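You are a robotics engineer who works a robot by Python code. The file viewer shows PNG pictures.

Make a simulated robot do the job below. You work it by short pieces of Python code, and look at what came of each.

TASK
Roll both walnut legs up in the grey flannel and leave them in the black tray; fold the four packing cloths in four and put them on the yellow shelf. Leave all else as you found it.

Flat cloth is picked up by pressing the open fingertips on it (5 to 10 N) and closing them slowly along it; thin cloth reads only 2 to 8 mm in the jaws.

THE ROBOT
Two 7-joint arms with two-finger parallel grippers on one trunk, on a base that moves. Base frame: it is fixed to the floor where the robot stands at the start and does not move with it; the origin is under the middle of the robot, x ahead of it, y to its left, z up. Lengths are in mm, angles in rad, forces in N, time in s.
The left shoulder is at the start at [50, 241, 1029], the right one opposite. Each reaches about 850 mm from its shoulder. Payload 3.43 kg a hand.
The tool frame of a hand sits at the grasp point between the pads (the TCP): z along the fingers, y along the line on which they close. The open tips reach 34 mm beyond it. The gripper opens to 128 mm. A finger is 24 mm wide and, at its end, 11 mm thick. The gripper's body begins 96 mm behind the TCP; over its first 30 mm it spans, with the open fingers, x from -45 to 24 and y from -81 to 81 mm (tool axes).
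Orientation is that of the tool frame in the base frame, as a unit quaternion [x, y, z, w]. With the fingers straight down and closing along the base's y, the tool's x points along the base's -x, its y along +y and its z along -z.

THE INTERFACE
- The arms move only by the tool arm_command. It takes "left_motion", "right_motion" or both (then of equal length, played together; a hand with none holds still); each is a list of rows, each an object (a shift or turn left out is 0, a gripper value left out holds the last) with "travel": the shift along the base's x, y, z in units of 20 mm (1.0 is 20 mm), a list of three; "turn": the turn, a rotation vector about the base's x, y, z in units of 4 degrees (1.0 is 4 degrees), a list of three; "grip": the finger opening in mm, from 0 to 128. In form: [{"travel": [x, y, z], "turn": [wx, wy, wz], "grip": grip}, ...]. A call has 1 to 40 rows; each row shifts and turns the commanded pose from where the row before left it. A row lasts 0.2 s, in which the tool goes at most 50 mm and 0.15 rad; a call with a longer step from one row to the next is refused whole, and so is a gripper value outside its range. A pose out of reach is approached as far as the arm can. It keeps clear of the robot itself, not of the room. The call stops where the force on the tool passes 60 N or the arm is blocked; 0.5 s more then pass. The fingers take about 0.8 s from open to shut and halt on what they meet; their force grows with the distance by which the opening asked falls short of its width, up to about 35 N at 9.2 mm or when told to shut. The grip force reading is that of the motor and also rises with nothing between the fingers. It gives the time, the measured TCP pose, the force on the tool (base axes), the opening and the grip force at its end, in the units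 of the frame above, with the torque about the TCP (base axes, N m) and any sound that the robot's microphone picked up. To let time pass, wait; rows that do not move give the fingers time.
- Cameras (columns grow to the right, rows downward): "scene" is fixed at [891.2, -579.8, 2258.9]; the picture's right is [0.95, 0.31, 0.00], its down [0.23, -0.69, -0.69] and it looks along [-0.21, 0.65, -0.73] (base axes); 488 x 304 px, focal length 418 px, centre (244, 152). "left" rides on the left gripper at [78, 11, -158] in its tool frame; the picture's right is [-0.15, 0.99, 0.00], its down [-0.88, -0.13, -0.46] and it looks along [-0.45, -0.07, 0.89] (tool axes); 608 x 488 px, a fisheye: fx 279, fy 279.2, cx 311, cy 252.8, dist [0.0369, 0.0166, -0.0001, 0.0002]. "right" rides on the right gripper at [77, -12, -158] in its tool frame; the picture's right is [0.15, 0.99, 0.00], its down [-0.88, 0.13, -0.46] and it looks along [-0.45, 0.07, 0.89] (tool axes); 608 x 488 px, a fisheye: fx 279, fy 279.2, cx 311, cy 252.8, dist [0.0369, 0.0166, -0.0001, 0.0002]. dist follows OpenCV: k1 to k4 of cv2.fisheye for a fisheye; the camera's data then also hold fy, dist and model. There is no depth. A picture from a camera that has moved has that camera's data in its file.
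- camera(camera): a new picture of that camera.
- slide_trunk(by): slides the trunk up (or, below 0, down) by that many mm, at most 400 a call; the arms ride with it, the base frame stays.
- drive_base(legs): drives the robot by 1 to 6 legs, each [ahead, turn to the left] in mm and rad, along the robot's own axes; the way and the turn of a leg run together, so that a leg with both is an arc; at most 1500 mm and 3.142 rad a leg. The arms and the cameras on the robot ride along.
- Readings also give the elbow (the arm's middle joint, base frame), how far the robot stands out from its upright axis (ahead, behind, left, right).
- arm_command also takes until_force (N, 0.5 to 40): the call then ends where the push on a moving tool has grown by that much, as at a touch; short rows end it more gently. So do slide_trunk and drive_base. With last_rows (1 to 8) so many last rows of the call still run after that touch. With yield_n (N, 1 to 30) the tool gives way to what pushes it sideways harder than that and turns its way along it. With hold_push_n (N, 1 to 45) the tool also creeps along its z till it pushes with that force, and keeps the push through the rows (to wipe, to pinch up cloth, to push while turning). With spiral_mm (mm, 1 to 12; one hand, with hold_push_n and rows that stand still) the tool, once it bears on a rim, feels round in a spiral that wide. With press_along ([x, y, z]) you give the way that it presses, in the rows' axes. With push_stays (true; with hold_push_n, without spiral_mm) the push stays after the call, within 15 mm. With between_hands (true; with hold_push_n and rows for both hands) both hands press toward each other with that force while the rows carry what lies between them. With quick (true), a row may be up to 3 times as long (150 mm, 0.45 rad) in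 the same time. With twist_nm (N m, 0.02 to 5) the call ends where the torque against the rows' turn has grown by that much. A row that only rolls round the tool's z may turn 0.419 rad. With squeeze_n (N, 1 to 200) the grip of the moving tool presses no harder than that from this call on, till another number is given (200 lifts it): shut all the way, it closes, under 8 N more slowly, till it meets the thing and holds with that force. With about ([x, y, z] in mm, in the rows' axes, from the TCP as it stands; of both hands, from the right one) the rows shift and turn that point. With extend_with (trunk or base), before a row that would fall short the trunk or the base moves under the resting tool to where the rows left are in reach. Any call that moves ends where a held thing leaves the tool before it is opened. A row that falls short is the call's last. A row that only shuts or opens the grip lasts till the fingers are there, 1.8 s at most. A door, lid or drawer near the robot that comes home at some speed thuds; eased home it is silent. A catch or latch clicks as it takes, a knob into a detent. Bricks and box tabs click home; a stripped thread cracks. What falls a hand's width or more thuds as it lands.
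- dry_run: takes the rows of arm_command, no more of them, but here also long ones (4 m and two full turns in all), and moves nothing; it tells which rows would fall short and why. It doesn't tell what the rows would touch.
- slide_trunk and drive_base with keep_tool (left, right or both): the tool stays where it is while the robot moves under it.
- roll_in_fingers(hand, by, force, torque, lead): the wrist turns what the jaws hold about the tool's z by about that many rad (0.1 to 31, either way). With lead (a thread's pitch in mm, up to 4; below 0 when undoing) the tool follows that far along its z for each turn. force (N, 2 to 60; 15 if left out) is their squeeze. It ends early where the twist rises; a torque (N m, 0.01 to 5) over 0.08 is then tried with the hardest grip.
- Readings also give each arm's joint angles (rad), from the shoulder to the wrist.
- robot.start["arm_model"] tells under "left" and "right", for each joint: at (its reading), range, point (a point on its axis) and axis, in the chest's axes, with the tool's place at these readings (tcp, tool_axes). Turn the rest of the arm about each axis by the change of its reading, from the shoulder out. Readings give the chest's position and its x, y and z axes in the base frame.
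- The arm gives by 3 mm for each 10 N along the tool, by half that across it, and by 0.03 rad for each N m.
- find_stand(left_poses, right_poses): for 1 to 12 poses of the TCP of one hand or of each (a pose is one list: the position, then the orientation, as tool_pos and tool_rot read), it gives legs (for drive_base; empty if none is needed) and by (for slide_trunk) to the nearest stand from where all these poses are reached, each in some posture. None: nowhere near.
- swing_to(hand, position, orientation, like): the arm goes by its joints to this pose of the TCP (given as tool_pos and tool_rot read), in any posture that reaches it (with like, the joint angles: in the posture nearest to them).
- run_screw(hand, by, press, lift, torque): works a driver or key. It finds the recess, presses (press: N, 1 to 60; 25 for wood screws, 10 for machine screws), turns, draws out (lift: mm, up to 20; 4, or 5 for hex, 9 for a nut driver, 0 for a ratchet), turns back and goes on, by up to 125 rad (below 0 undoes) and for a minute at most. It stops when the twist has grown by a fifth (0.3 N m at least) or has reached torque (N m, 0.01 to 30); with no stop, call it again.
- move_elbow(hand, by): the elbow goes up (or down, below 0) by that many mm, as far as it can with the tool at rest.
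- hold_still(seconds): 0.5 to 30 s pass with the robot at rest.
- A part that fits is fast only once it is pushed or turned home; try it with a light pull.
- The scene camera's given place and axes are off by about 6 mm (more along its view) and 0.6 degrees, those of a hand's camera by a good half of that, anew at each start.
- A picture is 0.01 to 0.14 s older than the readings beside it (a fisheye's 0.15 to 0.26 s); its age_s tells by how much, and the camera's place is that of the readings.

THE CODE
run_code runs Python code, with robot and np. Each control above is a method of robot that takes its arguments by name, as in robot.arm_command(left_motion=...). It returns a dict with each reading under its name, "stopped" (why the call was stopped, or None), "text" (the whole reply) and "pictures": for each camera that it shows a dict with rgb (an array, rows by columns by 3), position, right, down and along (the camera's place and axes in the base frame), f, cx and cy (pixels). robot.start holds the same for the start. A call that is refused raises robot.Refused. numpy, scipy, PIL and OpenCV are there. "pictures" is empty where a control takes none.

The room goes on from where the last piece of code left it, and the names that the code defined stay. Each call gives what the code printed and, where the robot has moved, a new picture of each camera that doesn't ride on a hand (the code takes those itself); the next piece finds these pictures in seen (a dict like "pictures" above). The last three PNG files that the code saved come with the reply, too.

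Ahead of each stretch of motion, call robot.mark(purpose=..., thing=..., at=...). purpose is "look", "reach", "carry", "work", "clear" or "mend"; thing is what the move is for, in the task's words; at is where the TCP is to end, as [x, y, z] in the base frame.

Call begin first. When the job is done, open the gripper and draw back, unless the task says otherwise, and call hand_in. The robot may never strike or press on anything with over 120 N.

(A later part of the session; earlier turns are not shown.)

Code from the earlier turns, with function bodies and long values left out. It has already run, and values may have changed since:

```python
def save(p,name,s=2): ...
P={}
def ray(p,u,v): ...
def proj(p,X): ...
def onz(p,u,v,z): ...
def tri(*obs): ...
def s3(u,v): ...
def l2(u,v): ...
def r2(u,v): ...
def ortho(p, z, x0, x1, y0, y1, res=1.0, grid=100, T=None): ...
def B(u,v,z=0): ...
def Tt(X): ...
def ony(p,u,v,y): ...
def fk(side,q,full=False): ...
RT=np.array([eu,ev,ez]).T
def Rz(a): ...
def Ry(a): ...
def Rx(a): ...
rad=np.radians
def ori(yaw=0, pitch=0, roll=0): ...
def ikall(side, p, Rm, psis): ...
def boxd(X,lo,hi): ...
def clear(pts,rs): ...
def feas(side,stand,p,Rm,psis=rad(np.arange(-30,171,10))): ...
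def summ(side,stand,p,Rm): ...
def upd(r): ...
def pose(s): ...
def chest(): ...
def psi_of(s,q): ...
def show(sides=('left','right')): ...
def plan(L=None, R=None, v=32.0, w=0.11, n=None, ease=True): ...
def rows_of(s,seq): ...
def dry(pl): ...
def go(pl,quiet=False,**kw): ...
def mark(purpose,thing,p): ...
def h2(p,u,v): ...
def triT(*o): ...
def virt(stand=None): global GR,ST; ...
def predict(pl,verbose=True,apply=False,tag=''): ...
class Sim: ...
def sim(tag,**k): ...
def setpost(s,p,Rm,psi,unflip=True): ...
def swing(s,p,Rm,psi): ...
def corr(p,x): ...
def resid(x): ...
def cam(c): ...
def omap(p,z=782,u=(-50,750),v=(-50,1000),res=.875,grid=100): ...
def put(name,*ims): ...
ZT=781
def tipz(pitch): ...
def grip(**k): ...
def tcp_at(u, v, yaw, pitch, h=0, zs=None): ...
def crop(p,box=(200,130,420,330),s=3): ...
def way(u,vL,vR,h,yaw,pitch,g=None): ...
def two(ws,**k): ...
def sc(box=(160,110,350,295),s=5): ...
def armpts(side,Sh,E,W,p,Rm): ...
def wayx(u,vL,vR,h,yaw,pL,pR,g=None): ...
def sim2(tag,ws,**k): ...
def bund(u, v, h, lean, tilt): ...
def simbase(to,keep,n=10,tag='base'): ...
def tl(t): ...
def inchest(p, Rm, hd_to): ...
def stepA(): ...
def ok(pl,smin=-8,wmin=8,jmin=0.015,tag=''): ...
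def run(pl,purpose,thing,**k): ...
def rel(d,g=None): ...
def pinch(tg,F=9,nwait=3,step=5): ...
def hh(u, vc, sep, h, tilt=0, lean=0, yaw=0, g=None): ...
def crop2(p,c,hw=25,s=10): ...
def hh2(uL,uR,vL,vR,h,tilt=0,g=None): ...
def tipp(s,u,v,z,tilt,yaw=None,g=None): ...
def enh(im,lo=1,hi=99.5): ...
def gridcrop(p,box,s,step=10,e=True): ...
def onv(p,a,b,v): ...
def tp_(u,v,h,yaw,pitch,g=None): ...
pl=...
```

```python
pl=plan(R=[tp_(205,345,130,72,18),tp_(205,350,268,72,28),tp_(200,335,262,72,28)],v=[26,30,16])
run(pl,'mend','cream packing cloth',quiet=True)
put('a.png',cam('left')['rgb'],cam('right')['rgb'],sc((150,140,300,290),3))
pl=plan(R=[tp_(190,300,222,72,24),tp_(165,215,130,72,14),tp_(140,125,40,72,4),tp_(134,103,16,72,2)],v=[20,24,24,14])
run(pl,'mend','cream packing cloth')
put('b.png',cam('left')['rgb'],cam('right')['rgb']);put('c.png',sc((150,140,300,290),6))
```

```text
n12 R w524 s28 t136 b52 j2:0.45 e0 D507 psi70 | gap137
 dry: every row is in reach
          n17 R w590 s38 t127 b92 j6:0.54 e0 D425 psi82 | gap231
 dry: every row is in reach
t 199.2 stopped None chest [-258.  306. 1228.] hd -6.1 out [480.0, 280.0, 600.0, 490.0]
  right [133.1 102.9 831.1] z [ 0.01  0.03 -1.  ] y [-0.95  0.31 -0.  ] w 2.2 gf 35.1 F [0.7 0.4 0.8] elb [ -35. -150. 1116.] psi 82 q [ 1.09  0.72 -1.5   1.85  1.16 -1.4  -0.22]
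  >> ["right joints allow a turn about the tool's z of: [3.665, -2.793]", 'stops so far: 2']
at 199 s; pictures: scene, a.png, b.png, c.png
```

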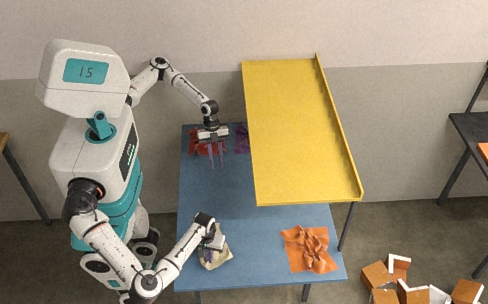

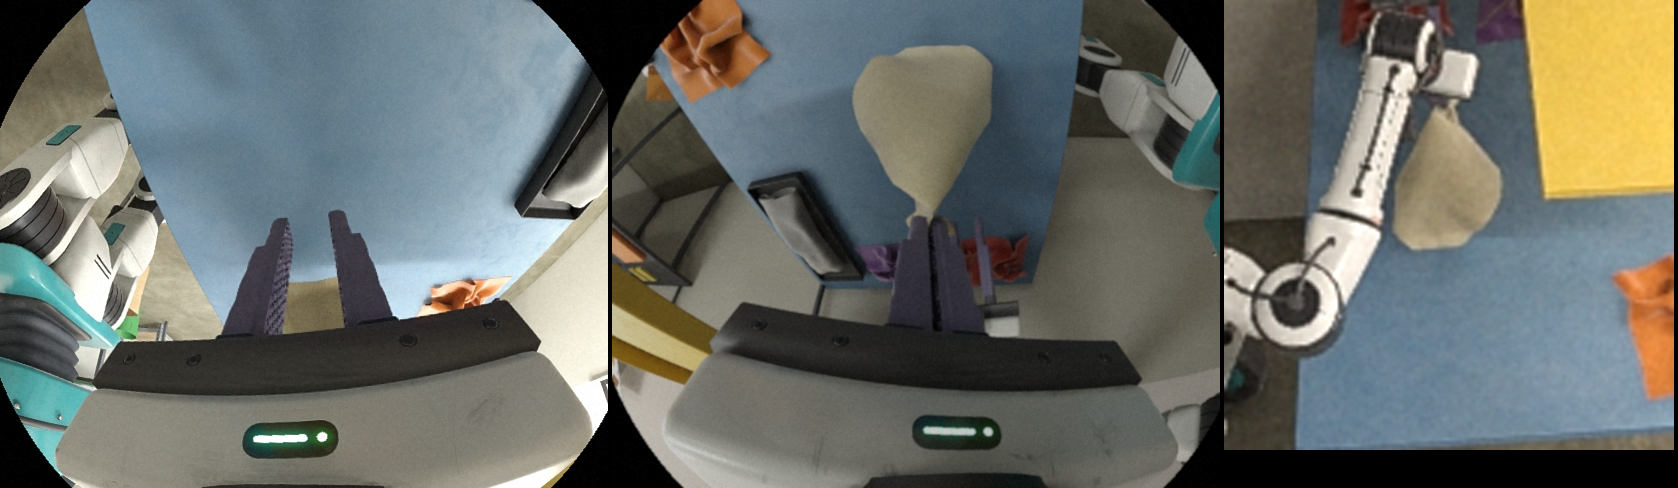

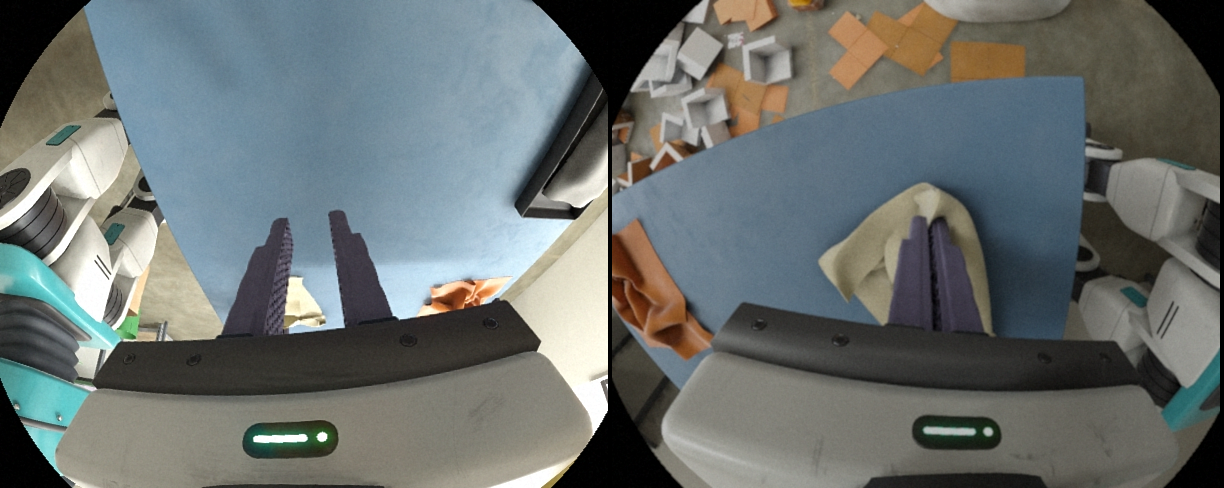

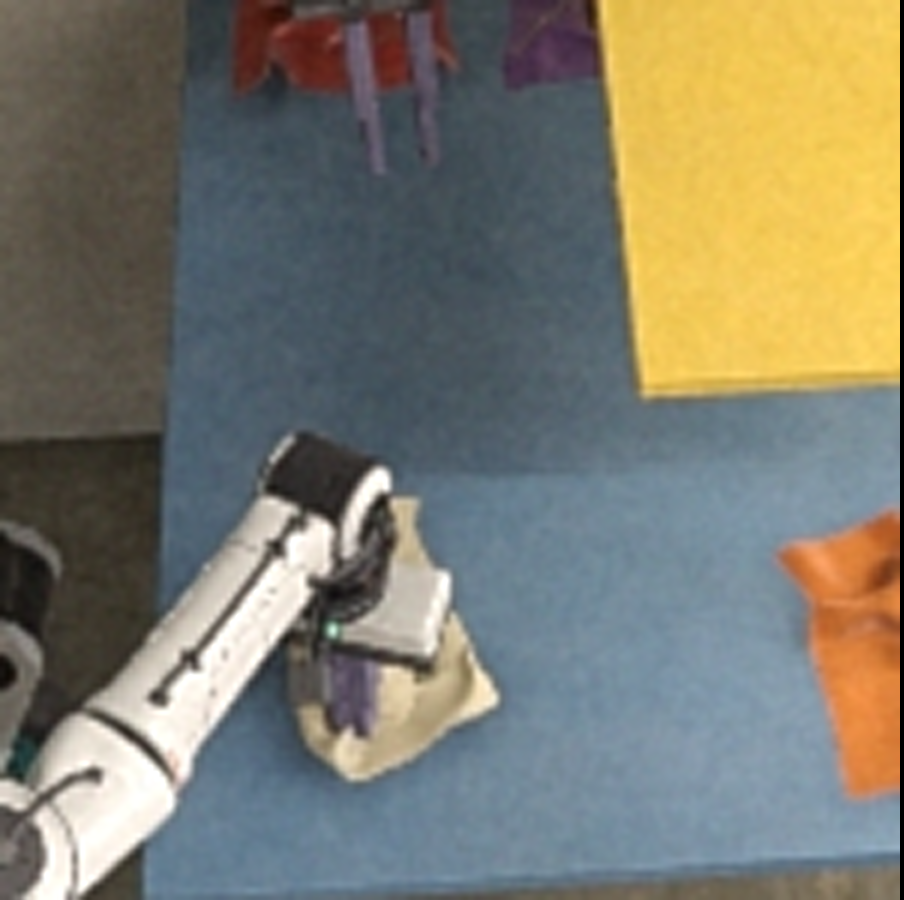

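```python
mark('mend','cream packing cloth',(134,90,900));grip(right=30)
pl=plan(R=[tp_(134,100,70,72,8),tp_(140,95,120,80,24,36)],L=[tp_(170,450,110,-85,20),tp_(170,365,120,-90,16,36)],v=26)
run(pl,'mend','cream packing cloth')
def avg(c,n=3):
    ims=[cam(c)['rgb'].astype(float) for _ in range(n)];P[c]=dict(P[c]);P[c]['rgb']=np.mean(ims,0).astype(np.uint8);return P[c]
put('a.png',avg('left')['rgb'],avg('right')['rgb']);put('b.png',omap(P['left'],790,(50,290),(40,330),.45,20),omap(P['right'],790,(50,290),(40,330),.45,20));put('c.png',omap(avg('scene'),790,(50,290),(40,330),.45,20))
```

```text
t 200.1 stopped None chest [-258.  306. 1228.] hd -6.1 out [480.0, 280.0, 600.0, 490.0]
  right [132.9 102.2 831. ] z [ 0.01  0.03 -1.  ] y [-0.95  0.31 -0.  ] w 29.9 gf 0.0 F [1.1 0.6 0.3] elb [ -36. -151. 1116.] psi 82 q [ 1.09  0.72 -1.5   1.85  1.16 -1.4  -0.22]
  >> ["right joints allow a turn about the tool's z of: [3.665, -2.793]", 'stops so far: 2']
          n8 L w28 s83 t206 b141 j4:0.48 e0 D373 psi86 | R w758 s129 t138 b135 j4:0.53 e0 D394 psi83 | gap273
 dry: every row is in reach
t 202.1 stopped None chest [-258.  306. 1228.] hd -6.1 out [480.0, 280.0, 510.0, 560.0]
  left [169.6 374.8 932.9] z [ 0.   -0.28 -0.96] y [1.   0.01 0.  ] w 36.4 gf 0.0 F [ 0.8  0.7 -1.3] elb [  63.  723. 1176.] psi 86 q [ 1.34  0.8  -1.52  1.97  1.46 -1.25 -0.3 ]
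  right [138.7  81.7 931.9] z [ 0.07  0.4  -0.91] y [-0.99  0.17  0.  ] w 36.0 gf 0.1 F [-0.3 -0.8 -0.1] elb [-103. -211. 1153.] psi 82 q [ 1.1   1.03 -1.26  1.96  1.57 -1.23 -0.66]
  >> ["left joints allow a turn about the tool's z of: [2.618, -3.316]", "right joints allow a turn about the tool's z of: [3.665, -2.269]", 'stops so far: 2']
at 202 s; pictures: scene, a.png, b.png, c.png
```

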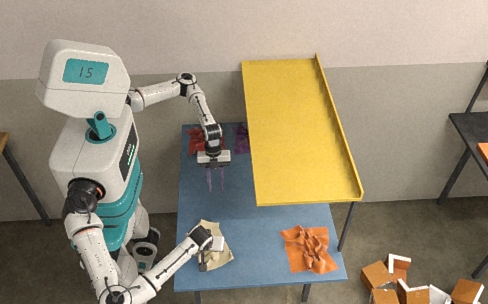

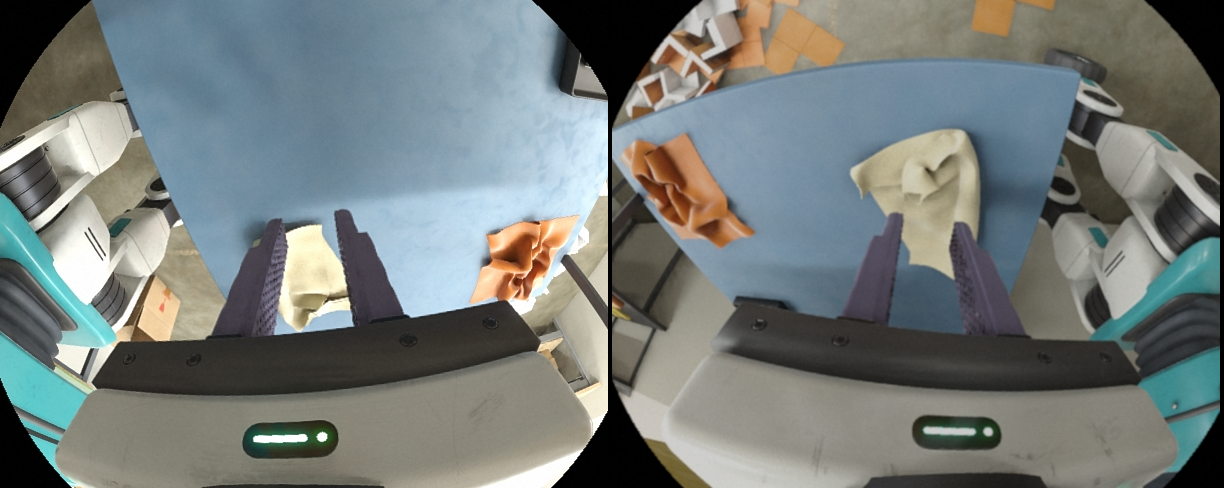

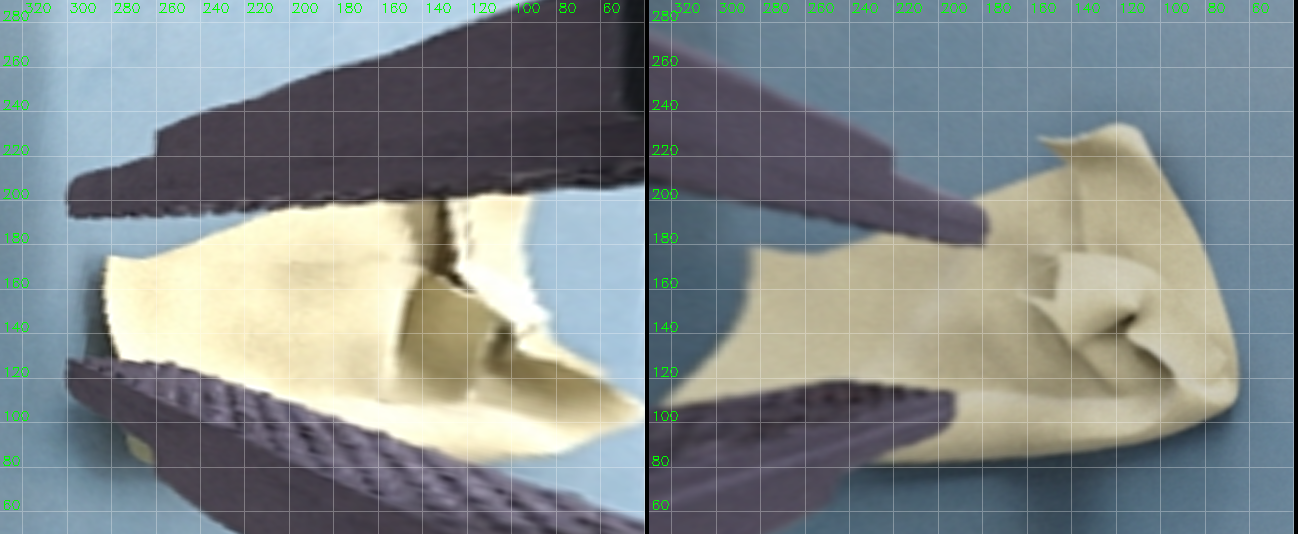

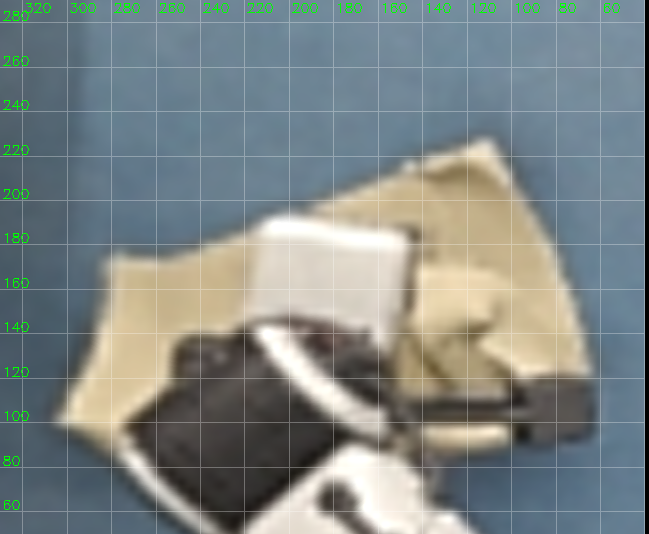

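```python
put('a.png',gridcrop(P['right'],(225,115,385,290),7));put('b.png',gridcrop(P['left'],(240,205,370,345),7));put('c.png',gridcrop(P['scene'],(190,212,242,276),16,5))
```

```text
at 202 s; pictures: a.png, b.png, c.png
```

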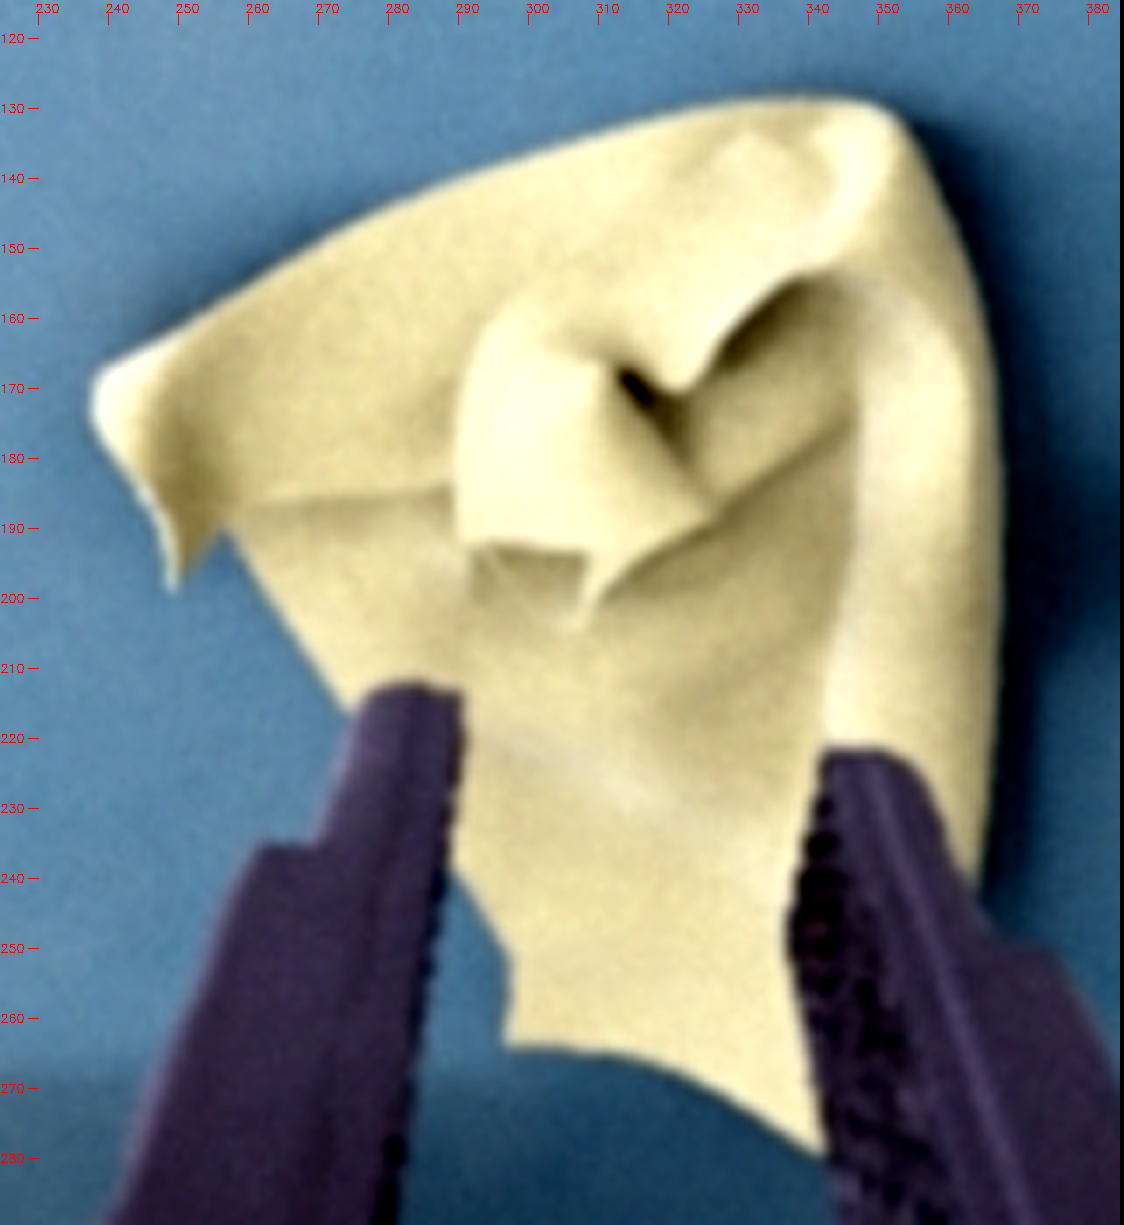

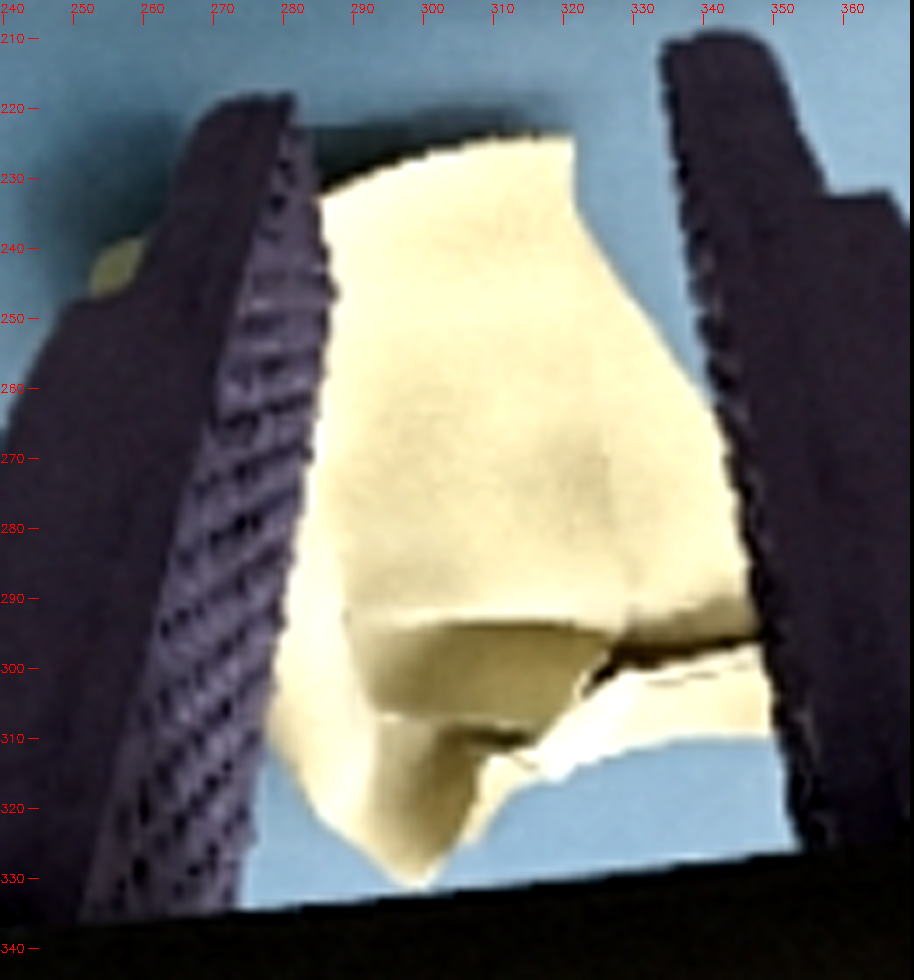

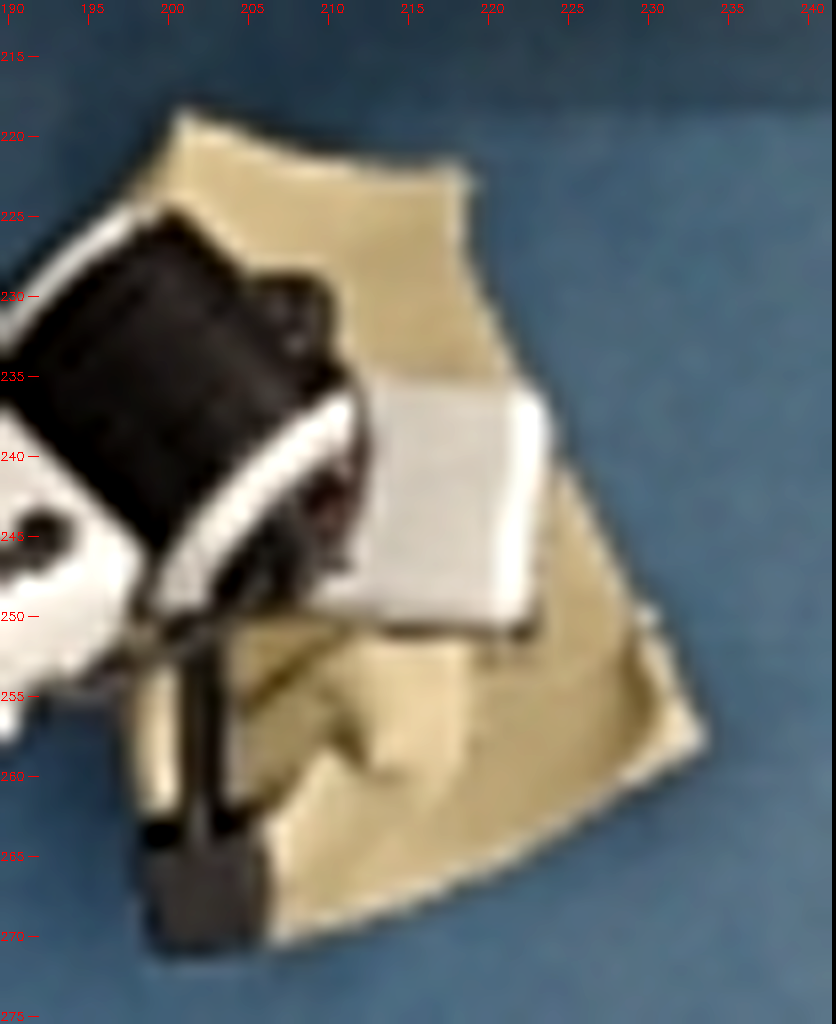

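```python
print('A',triT((P['right'],297,264),(P['scene'],218.6,221.8),(P['left'],321.5,224.5)))
print('A2',triT((P['right'],297.5,251),(P['scene'],218.2,227)))
print('B',triT((P['right'],249,199),(P['scene'],230,249.3)))
print('Bfold',triT((P['right'],238,170),(P['scene'],233.5,257.5)))
print('roll end',[Tt(onz(P['scene'],201,218.3,z)).round() for z in(790,800,810,820)])
for z in (785,795,805):print(z,Tt(onz(P['right'],257,189,z)).round(),Tt(onz(P['right'],247,180,z)).round())
```

```text
A (array([176.1, 281.9, 791.6]), [2.3, 1.5, 0.9])
A2 (array([174. , 257.3, 787.9]), [2.2, 2.2])
B (array([215.8, 129.5, 822.3]), [0.6, 0.6])
Bfold (array([227.3, 103.5, 804.4]), [0.4, 0.4])
roll end [array([101., 306., 790.]), array([102., 299., 800.]), array([103., 292., 810.]), array([103., 285., 820.])]
785 [217. 144. 785.] [227. 130. 785.]
795 [214. 137. 795.] [223. 123. 795.]
805 [211. 129. 805.] [220. 116. 805.]
at 202 s; pictures: none, as the robot has not moved
```

```python
pl=plan(L=[tp_(152,290,60,-90,4,30),tp_(149,275,8,-90,0,30)],R=[tp_(212,118,75,110,8,32),tp_(220,122,22,112,4,32)],v=[26,14])
run(pl,'mend','cream packing cloth',quiet=True)
put('a.png',crop(cam('left')),crop(cam('right')))
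```

```text
n11 L w133 s87 t119 b80 j4:0.56 e0 D457 psi87 | R w738 s30 t133 b110 j6:0.55 e0 D488 psi82 | gap70
 dry: every row is in reach
at 205 s; pictures: scene, a.png
```

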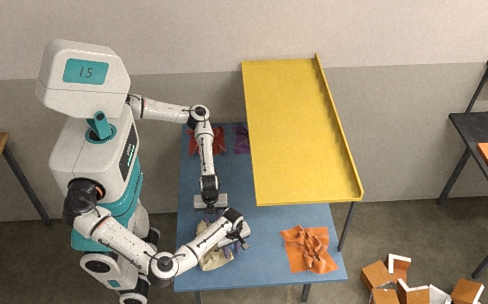

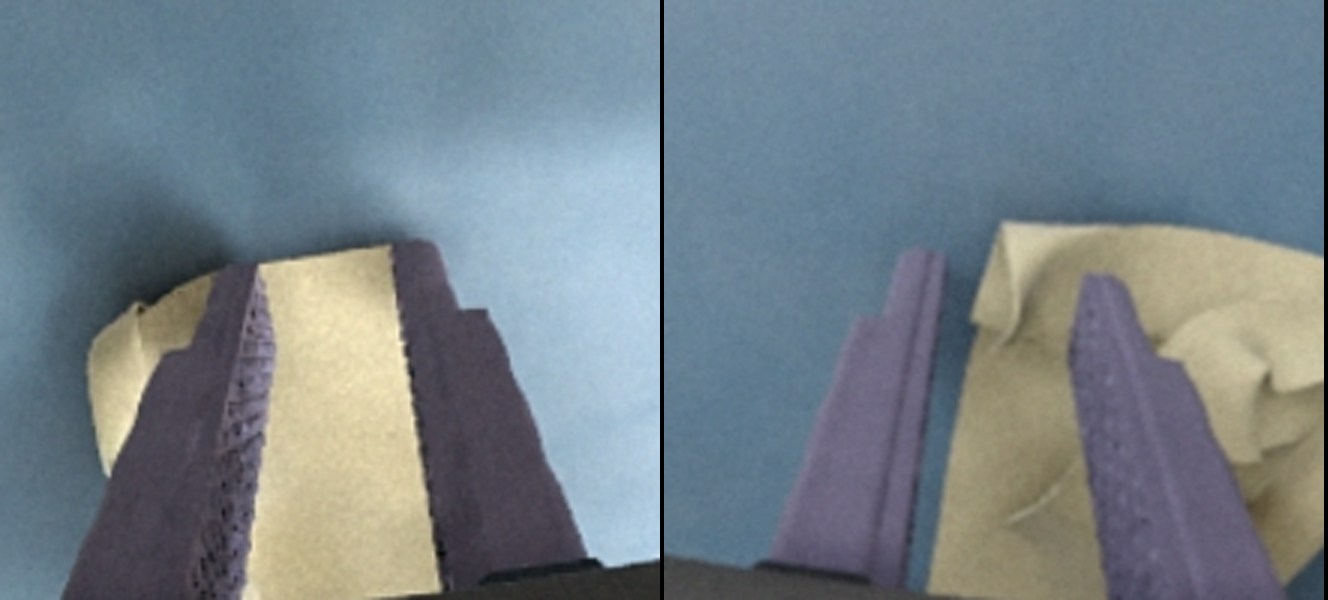

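```python
grip(right=0)
pinch({'left':(149,274,816)})
put('a.png',crop(cam('left')),crop(cam('right')))
```

```text
t 205.5 stopped None chest [-258.  306. 1228.] hd -6.1 out [570.0, 280.0, 350.0, 440.0]
  right [220.2 119.  837.2] z [-0.03  0.07 -1.  ] y [-0.93 -0.37  0.  ] w 1.8 gf 35.7 F [ 0.4 -0.9  0.8] elb [  11. -100. 1124.] psi 82 q [ 1.18  0.51 -1.48  1.42  1.32 -1.39 -1.15]
  >> ["right joints allow a turn about the tool's z of: [5.061, -1.745]", 'stops so far: 2']
t 209.5 stopped None chest [-259.  306. 1228.] hd -6.1 out [570.0, 280.0, 350.0, 440.0]
  left [149.9 272.7 816.5] z [ 0.01 -0.   -1.  ] y [ 1.   -0.01  0.01] w 8.6 gf 31.9 F [ 1.  -0.3  6.9] elb [ 110.  562. 1125.] psi 86 q [ 1.24  0.23 -1.73  1.56  1.24 -1.34 -0.08]
  >> ["left joints allow a turn about the tool's z of: [2.967, -3.84]", 'stops so far: 2']
at 210 s; pictures: scene, a.png
```

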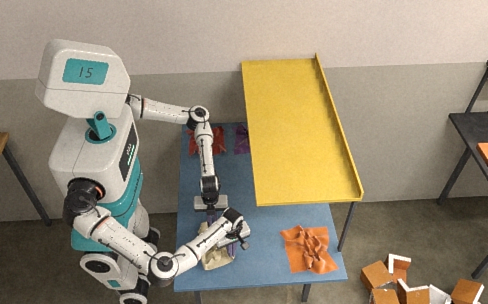

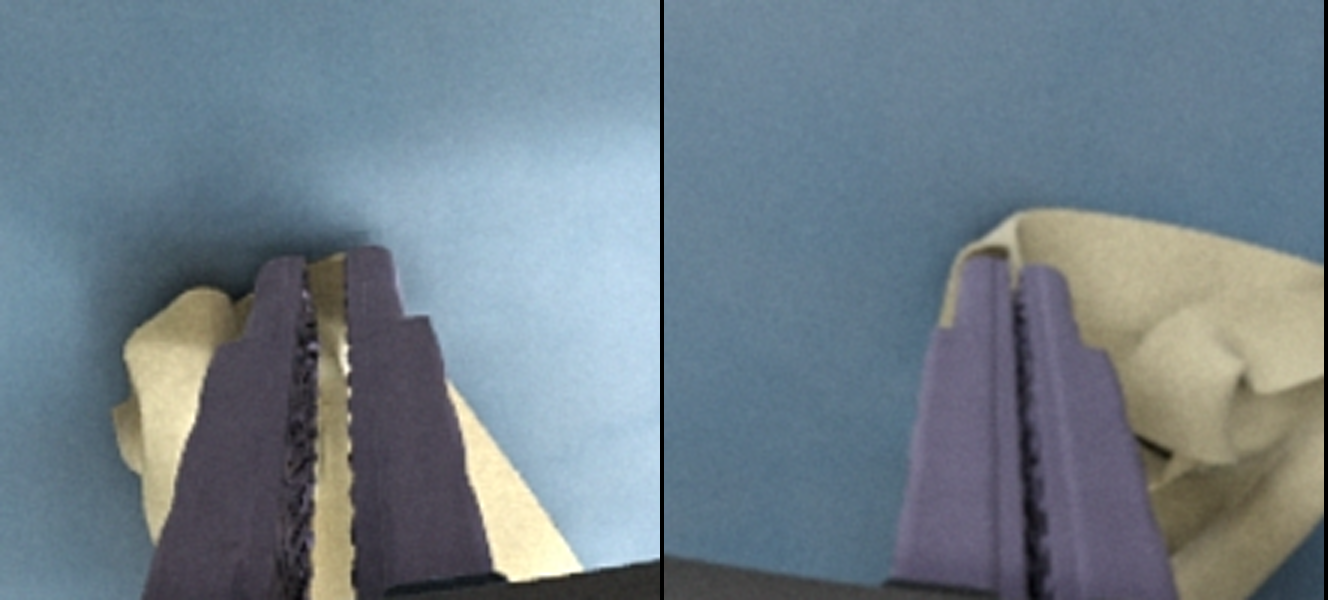

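```python
a,b=pose('left'),pose('right')
st=[((a[0]+[0,0,z],a[1]),(b[0]+[0,0,z*.3],b[1])) for z in(3,6,12)]
pl=two(st+[hh(175,205,172,70,4,2,18),hh(155,245,180,170,18,4,6),hh(140,280,186,262,24,6,0)],v=[3,3,6,22,30,28])
run(pl,'mend','cream packing cloth')
put('a.png',cam('left')['rgb'],cam('right')['rgb']);put('c.png',sc((150,120,300,290),6))
```

```text
n15 L w149 s118 t114 b61 j4:0.13 e0 D461 psi90 | R w697 s48 t134 b86 j4:0.23 e0 D488 psi79 | gap69
 dry: every row is in reach
t 212.9 stopped None chest [-258.  306. 1232.] hd -6.1 out [420.0, 280.0, 490.0, 470.0]
  left [ 124.9  378.  1070. ] z [ 0.4  -0.1  -0.91] y [0.92 0.   0.4 ] w 1.8 gf 8.4 F [-0.3  0.9 -0.3] elb [  85.  696. 1257.] psi 89 q [ 1.66  0.69 -1.44  2.39  1.34 -1.65  0.19]
  right [ 127.   184.1 1074.3] z [ 0.41  0.1  -0.91] y [-0.91  0.   -0.41] w 1.8 gf 35.5 F [ 0.8 -0.2 -1.8] elb [  11. -130. 1212.] psi 79 q [ 1.47  0.61 -1.25  2.29  1.26 -1.7  -0.1 ]
  >> ["left joints allow a turn about the tool's z of: [3.142, -2.793]", "right joints allow a turn about the tool's z of: [3.142, -2.967]", 'stops so far: 2']
at 213 s; pictures: scene, a.png, c.png
```

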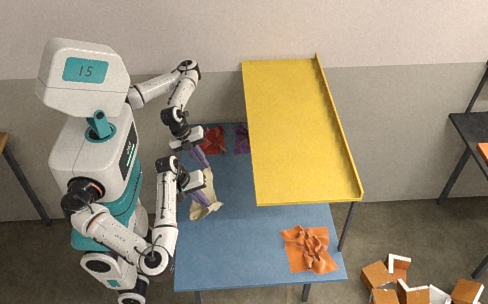

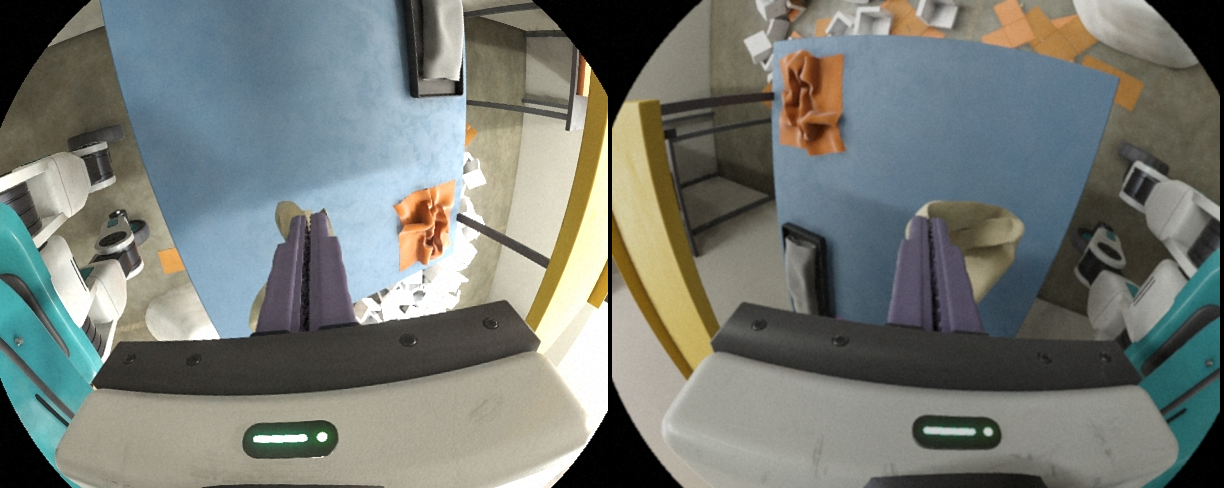

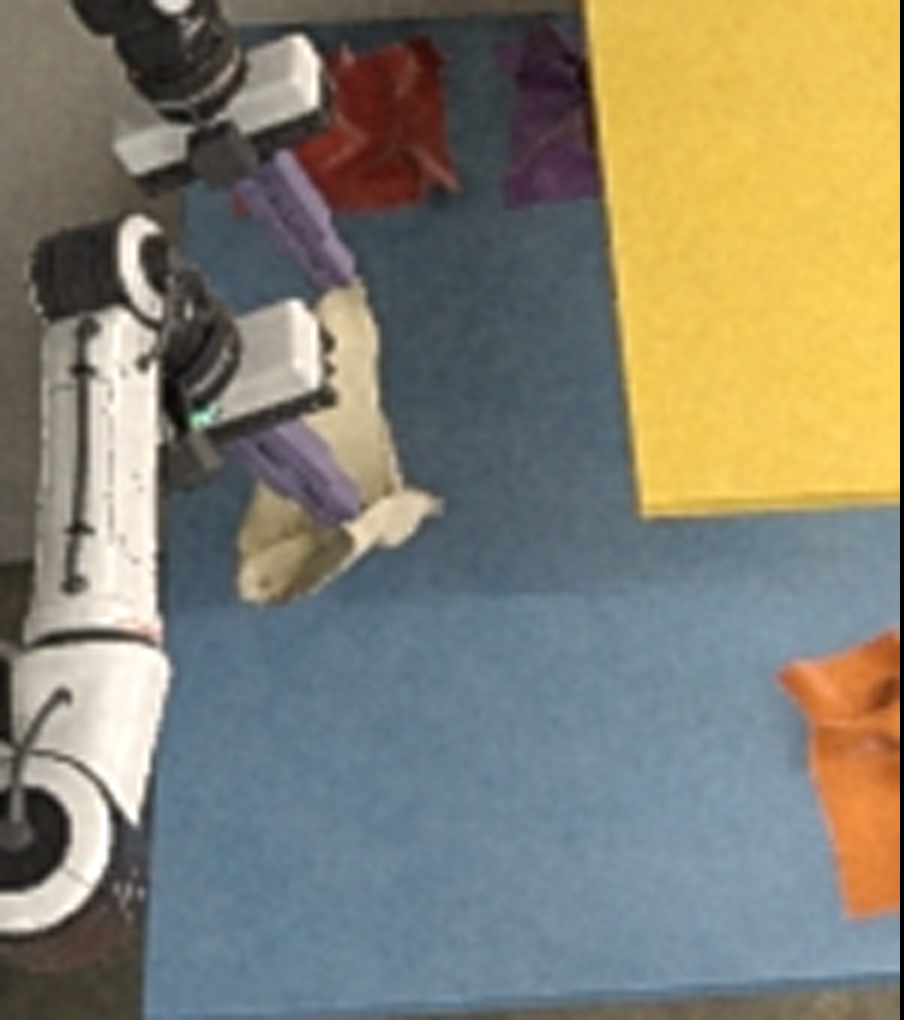

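```python
put('a.png',gridcrop(avg('right'),(280,185,425,315),7));put('b.png',gridcrop(avg('left'),(235,185,345,345),6));put('c.png',gridcrop(avg('scene'),(180,158,232,228),15,5))
```

```text
at 214 s; pictures: a.png, b.png, c.png
```

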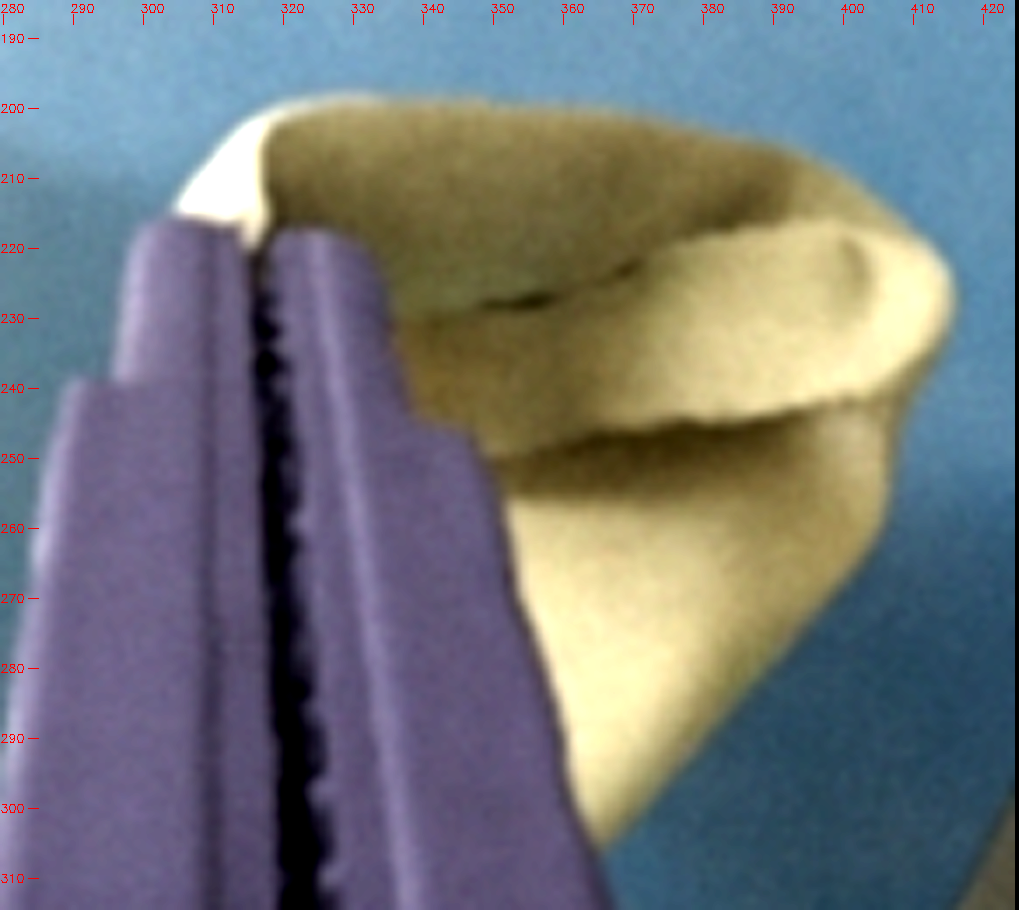

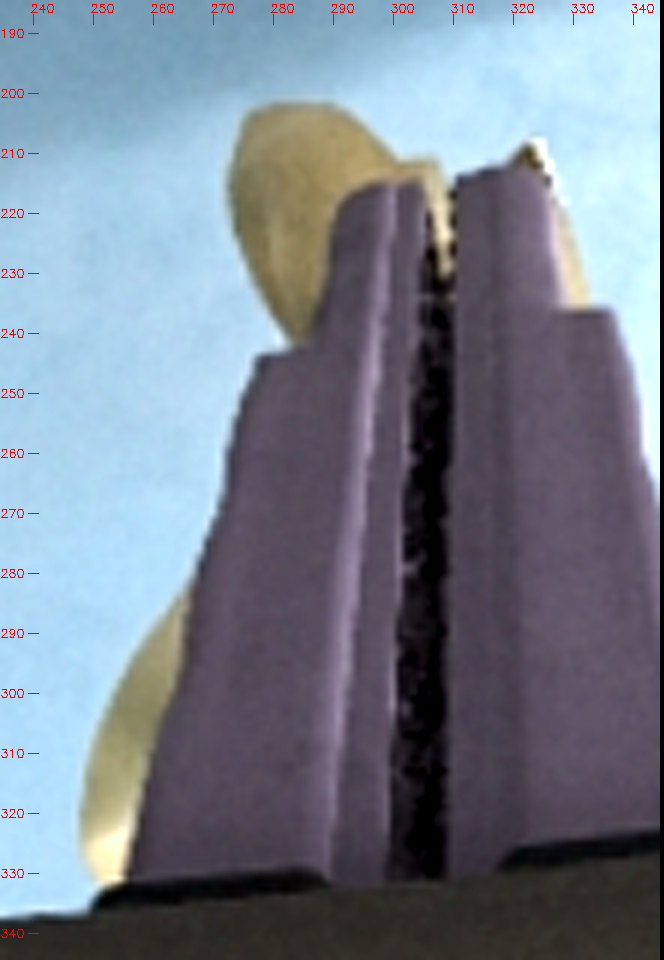

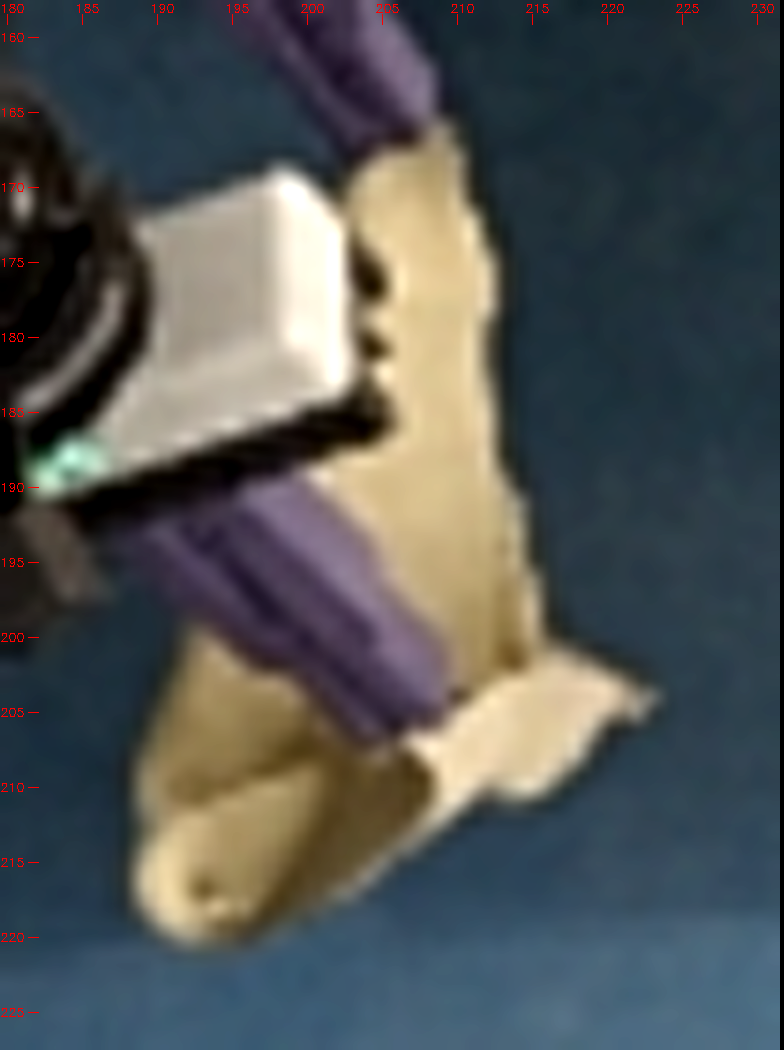

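```python
mark('mend','cream packing cloth',(150,360,1150));grip(right=40)
def tq(u,v,z,Rm,g=None):return (np.array([u,v,z],float)-34*Rm[:,2],Rm,g)
pl=plan(L=[tq(160,365,1085,Ry(-rad(30))@ori(-90,10)),tq(175,360,1125,Ry(-rad(36))@ori(-90,14))],R=[tq(140,140,1030,Ry(-rad(15))@ori(90,25)),tq(150,130,990,ori(80,50))],v=24)
run(pl,'mend','cream packing cloth')
put('a.png',avg('left')['rgb'],avg('right')['rgb']);put('c.png',gridcrop(avg('scene'),(180,130,250,235),9,10))
```

```text
t 215.5 stopped None chest [-258.  306. 1232.] hd -6.1 out [440.0, 280.0, 480.0, 470.0]
  right [ 127.1  184.  1074.2] z [ 0.41  0.1  -0.91] y [-0.91 -0.   -0.41] w 40.0 gf 0.0 F [ 0.9 -0.  -1.3] elb [  11. -130. 1212.] psi 79 q [ 1.47  0.61 -1.25  2.29  1.26 -1.7  -0.1 ]
  >> ["right joints allow a turn about the tool's z of: [3.142, -2.967]", 'stops so far: 2']
          n10 L w128 s144 t342 b59 j4:0.11 e0 D262 psi88 | R w710 s105 t254 b95 j4:0.22 e0 D379 psi80 | gap138
 dry: every row is in reach
t 218.1 stopped None chest [-258.  306. 1232.] hd -6.1 out [480.0, 280.0, 510.0, 590.0]
  left [ 156.1  367.8 1151.9] z [ 0.57 -0.25 -0.78] y [ 0.81 -0.    0.59] w 1.8 gf 8.6 F [ 0.3  1.8 -0.2] elb [  68.  716. 1279.] psi 88 q [ 1.75  0.77 -1.29  2.4   1.3  -1.59  0.07]
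  right [ 145.1  104.1 1011.5] z [ 0.14  0.75 -0.64] y [-0.98  0.18  0.  ] w 40.0 gf 0.1 F [ 1.7 -1.4 -0.6] elb [-146. -227. 1154.] psi 80 q [ 0.91  1.15 -1.    1.94  2.01 -1.04 -0.97]
  >> ["left joints allow a turn about the tool's z of: [3.142, -2.967]", "right joints allow a turn about the tool's z of: [4.014, -2.094]", 'stops so far: 2']
at 219 s; pictures: scene, a.png, c.png
```

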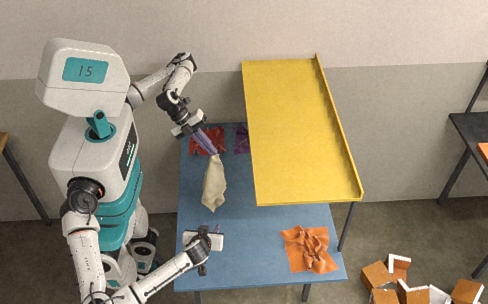

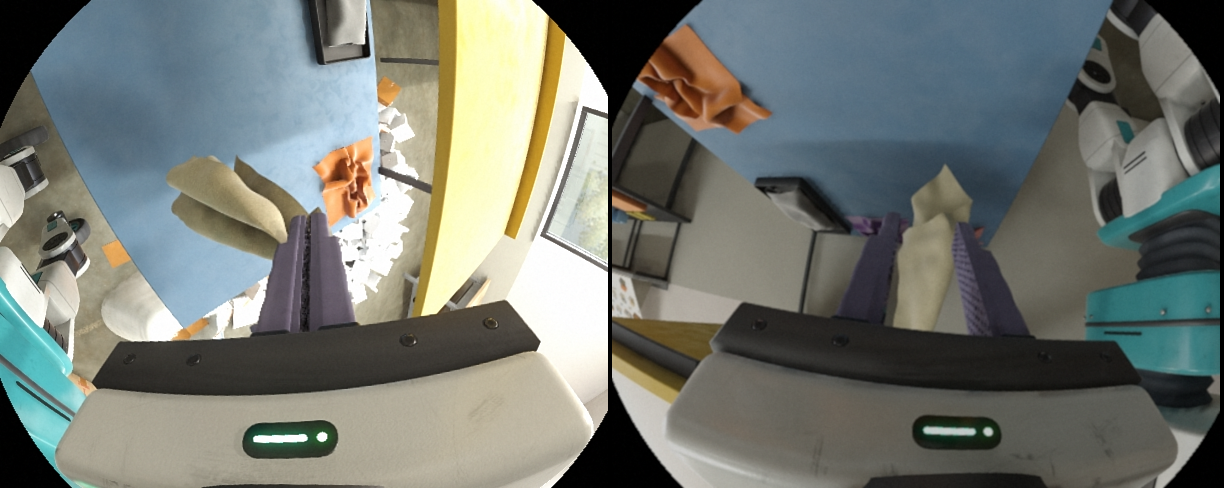

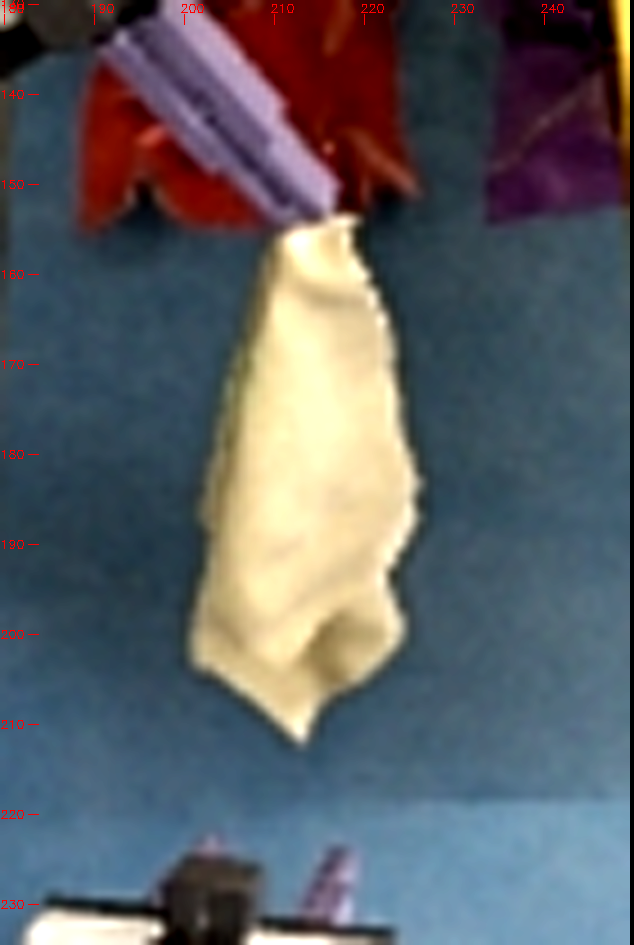

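```python
print('low',triT((P['right'],334,164),(P['scene'],213,212)))
put('a.png',gridcrop(P['right'],(270,150,380,340),6),gridcrop(P['left'],(155,140,335,275),5))
```

```text
low (array([152. , 316.5, 815.1]), [1.3, 1.3])
at 219 s; pictures: a.png
```

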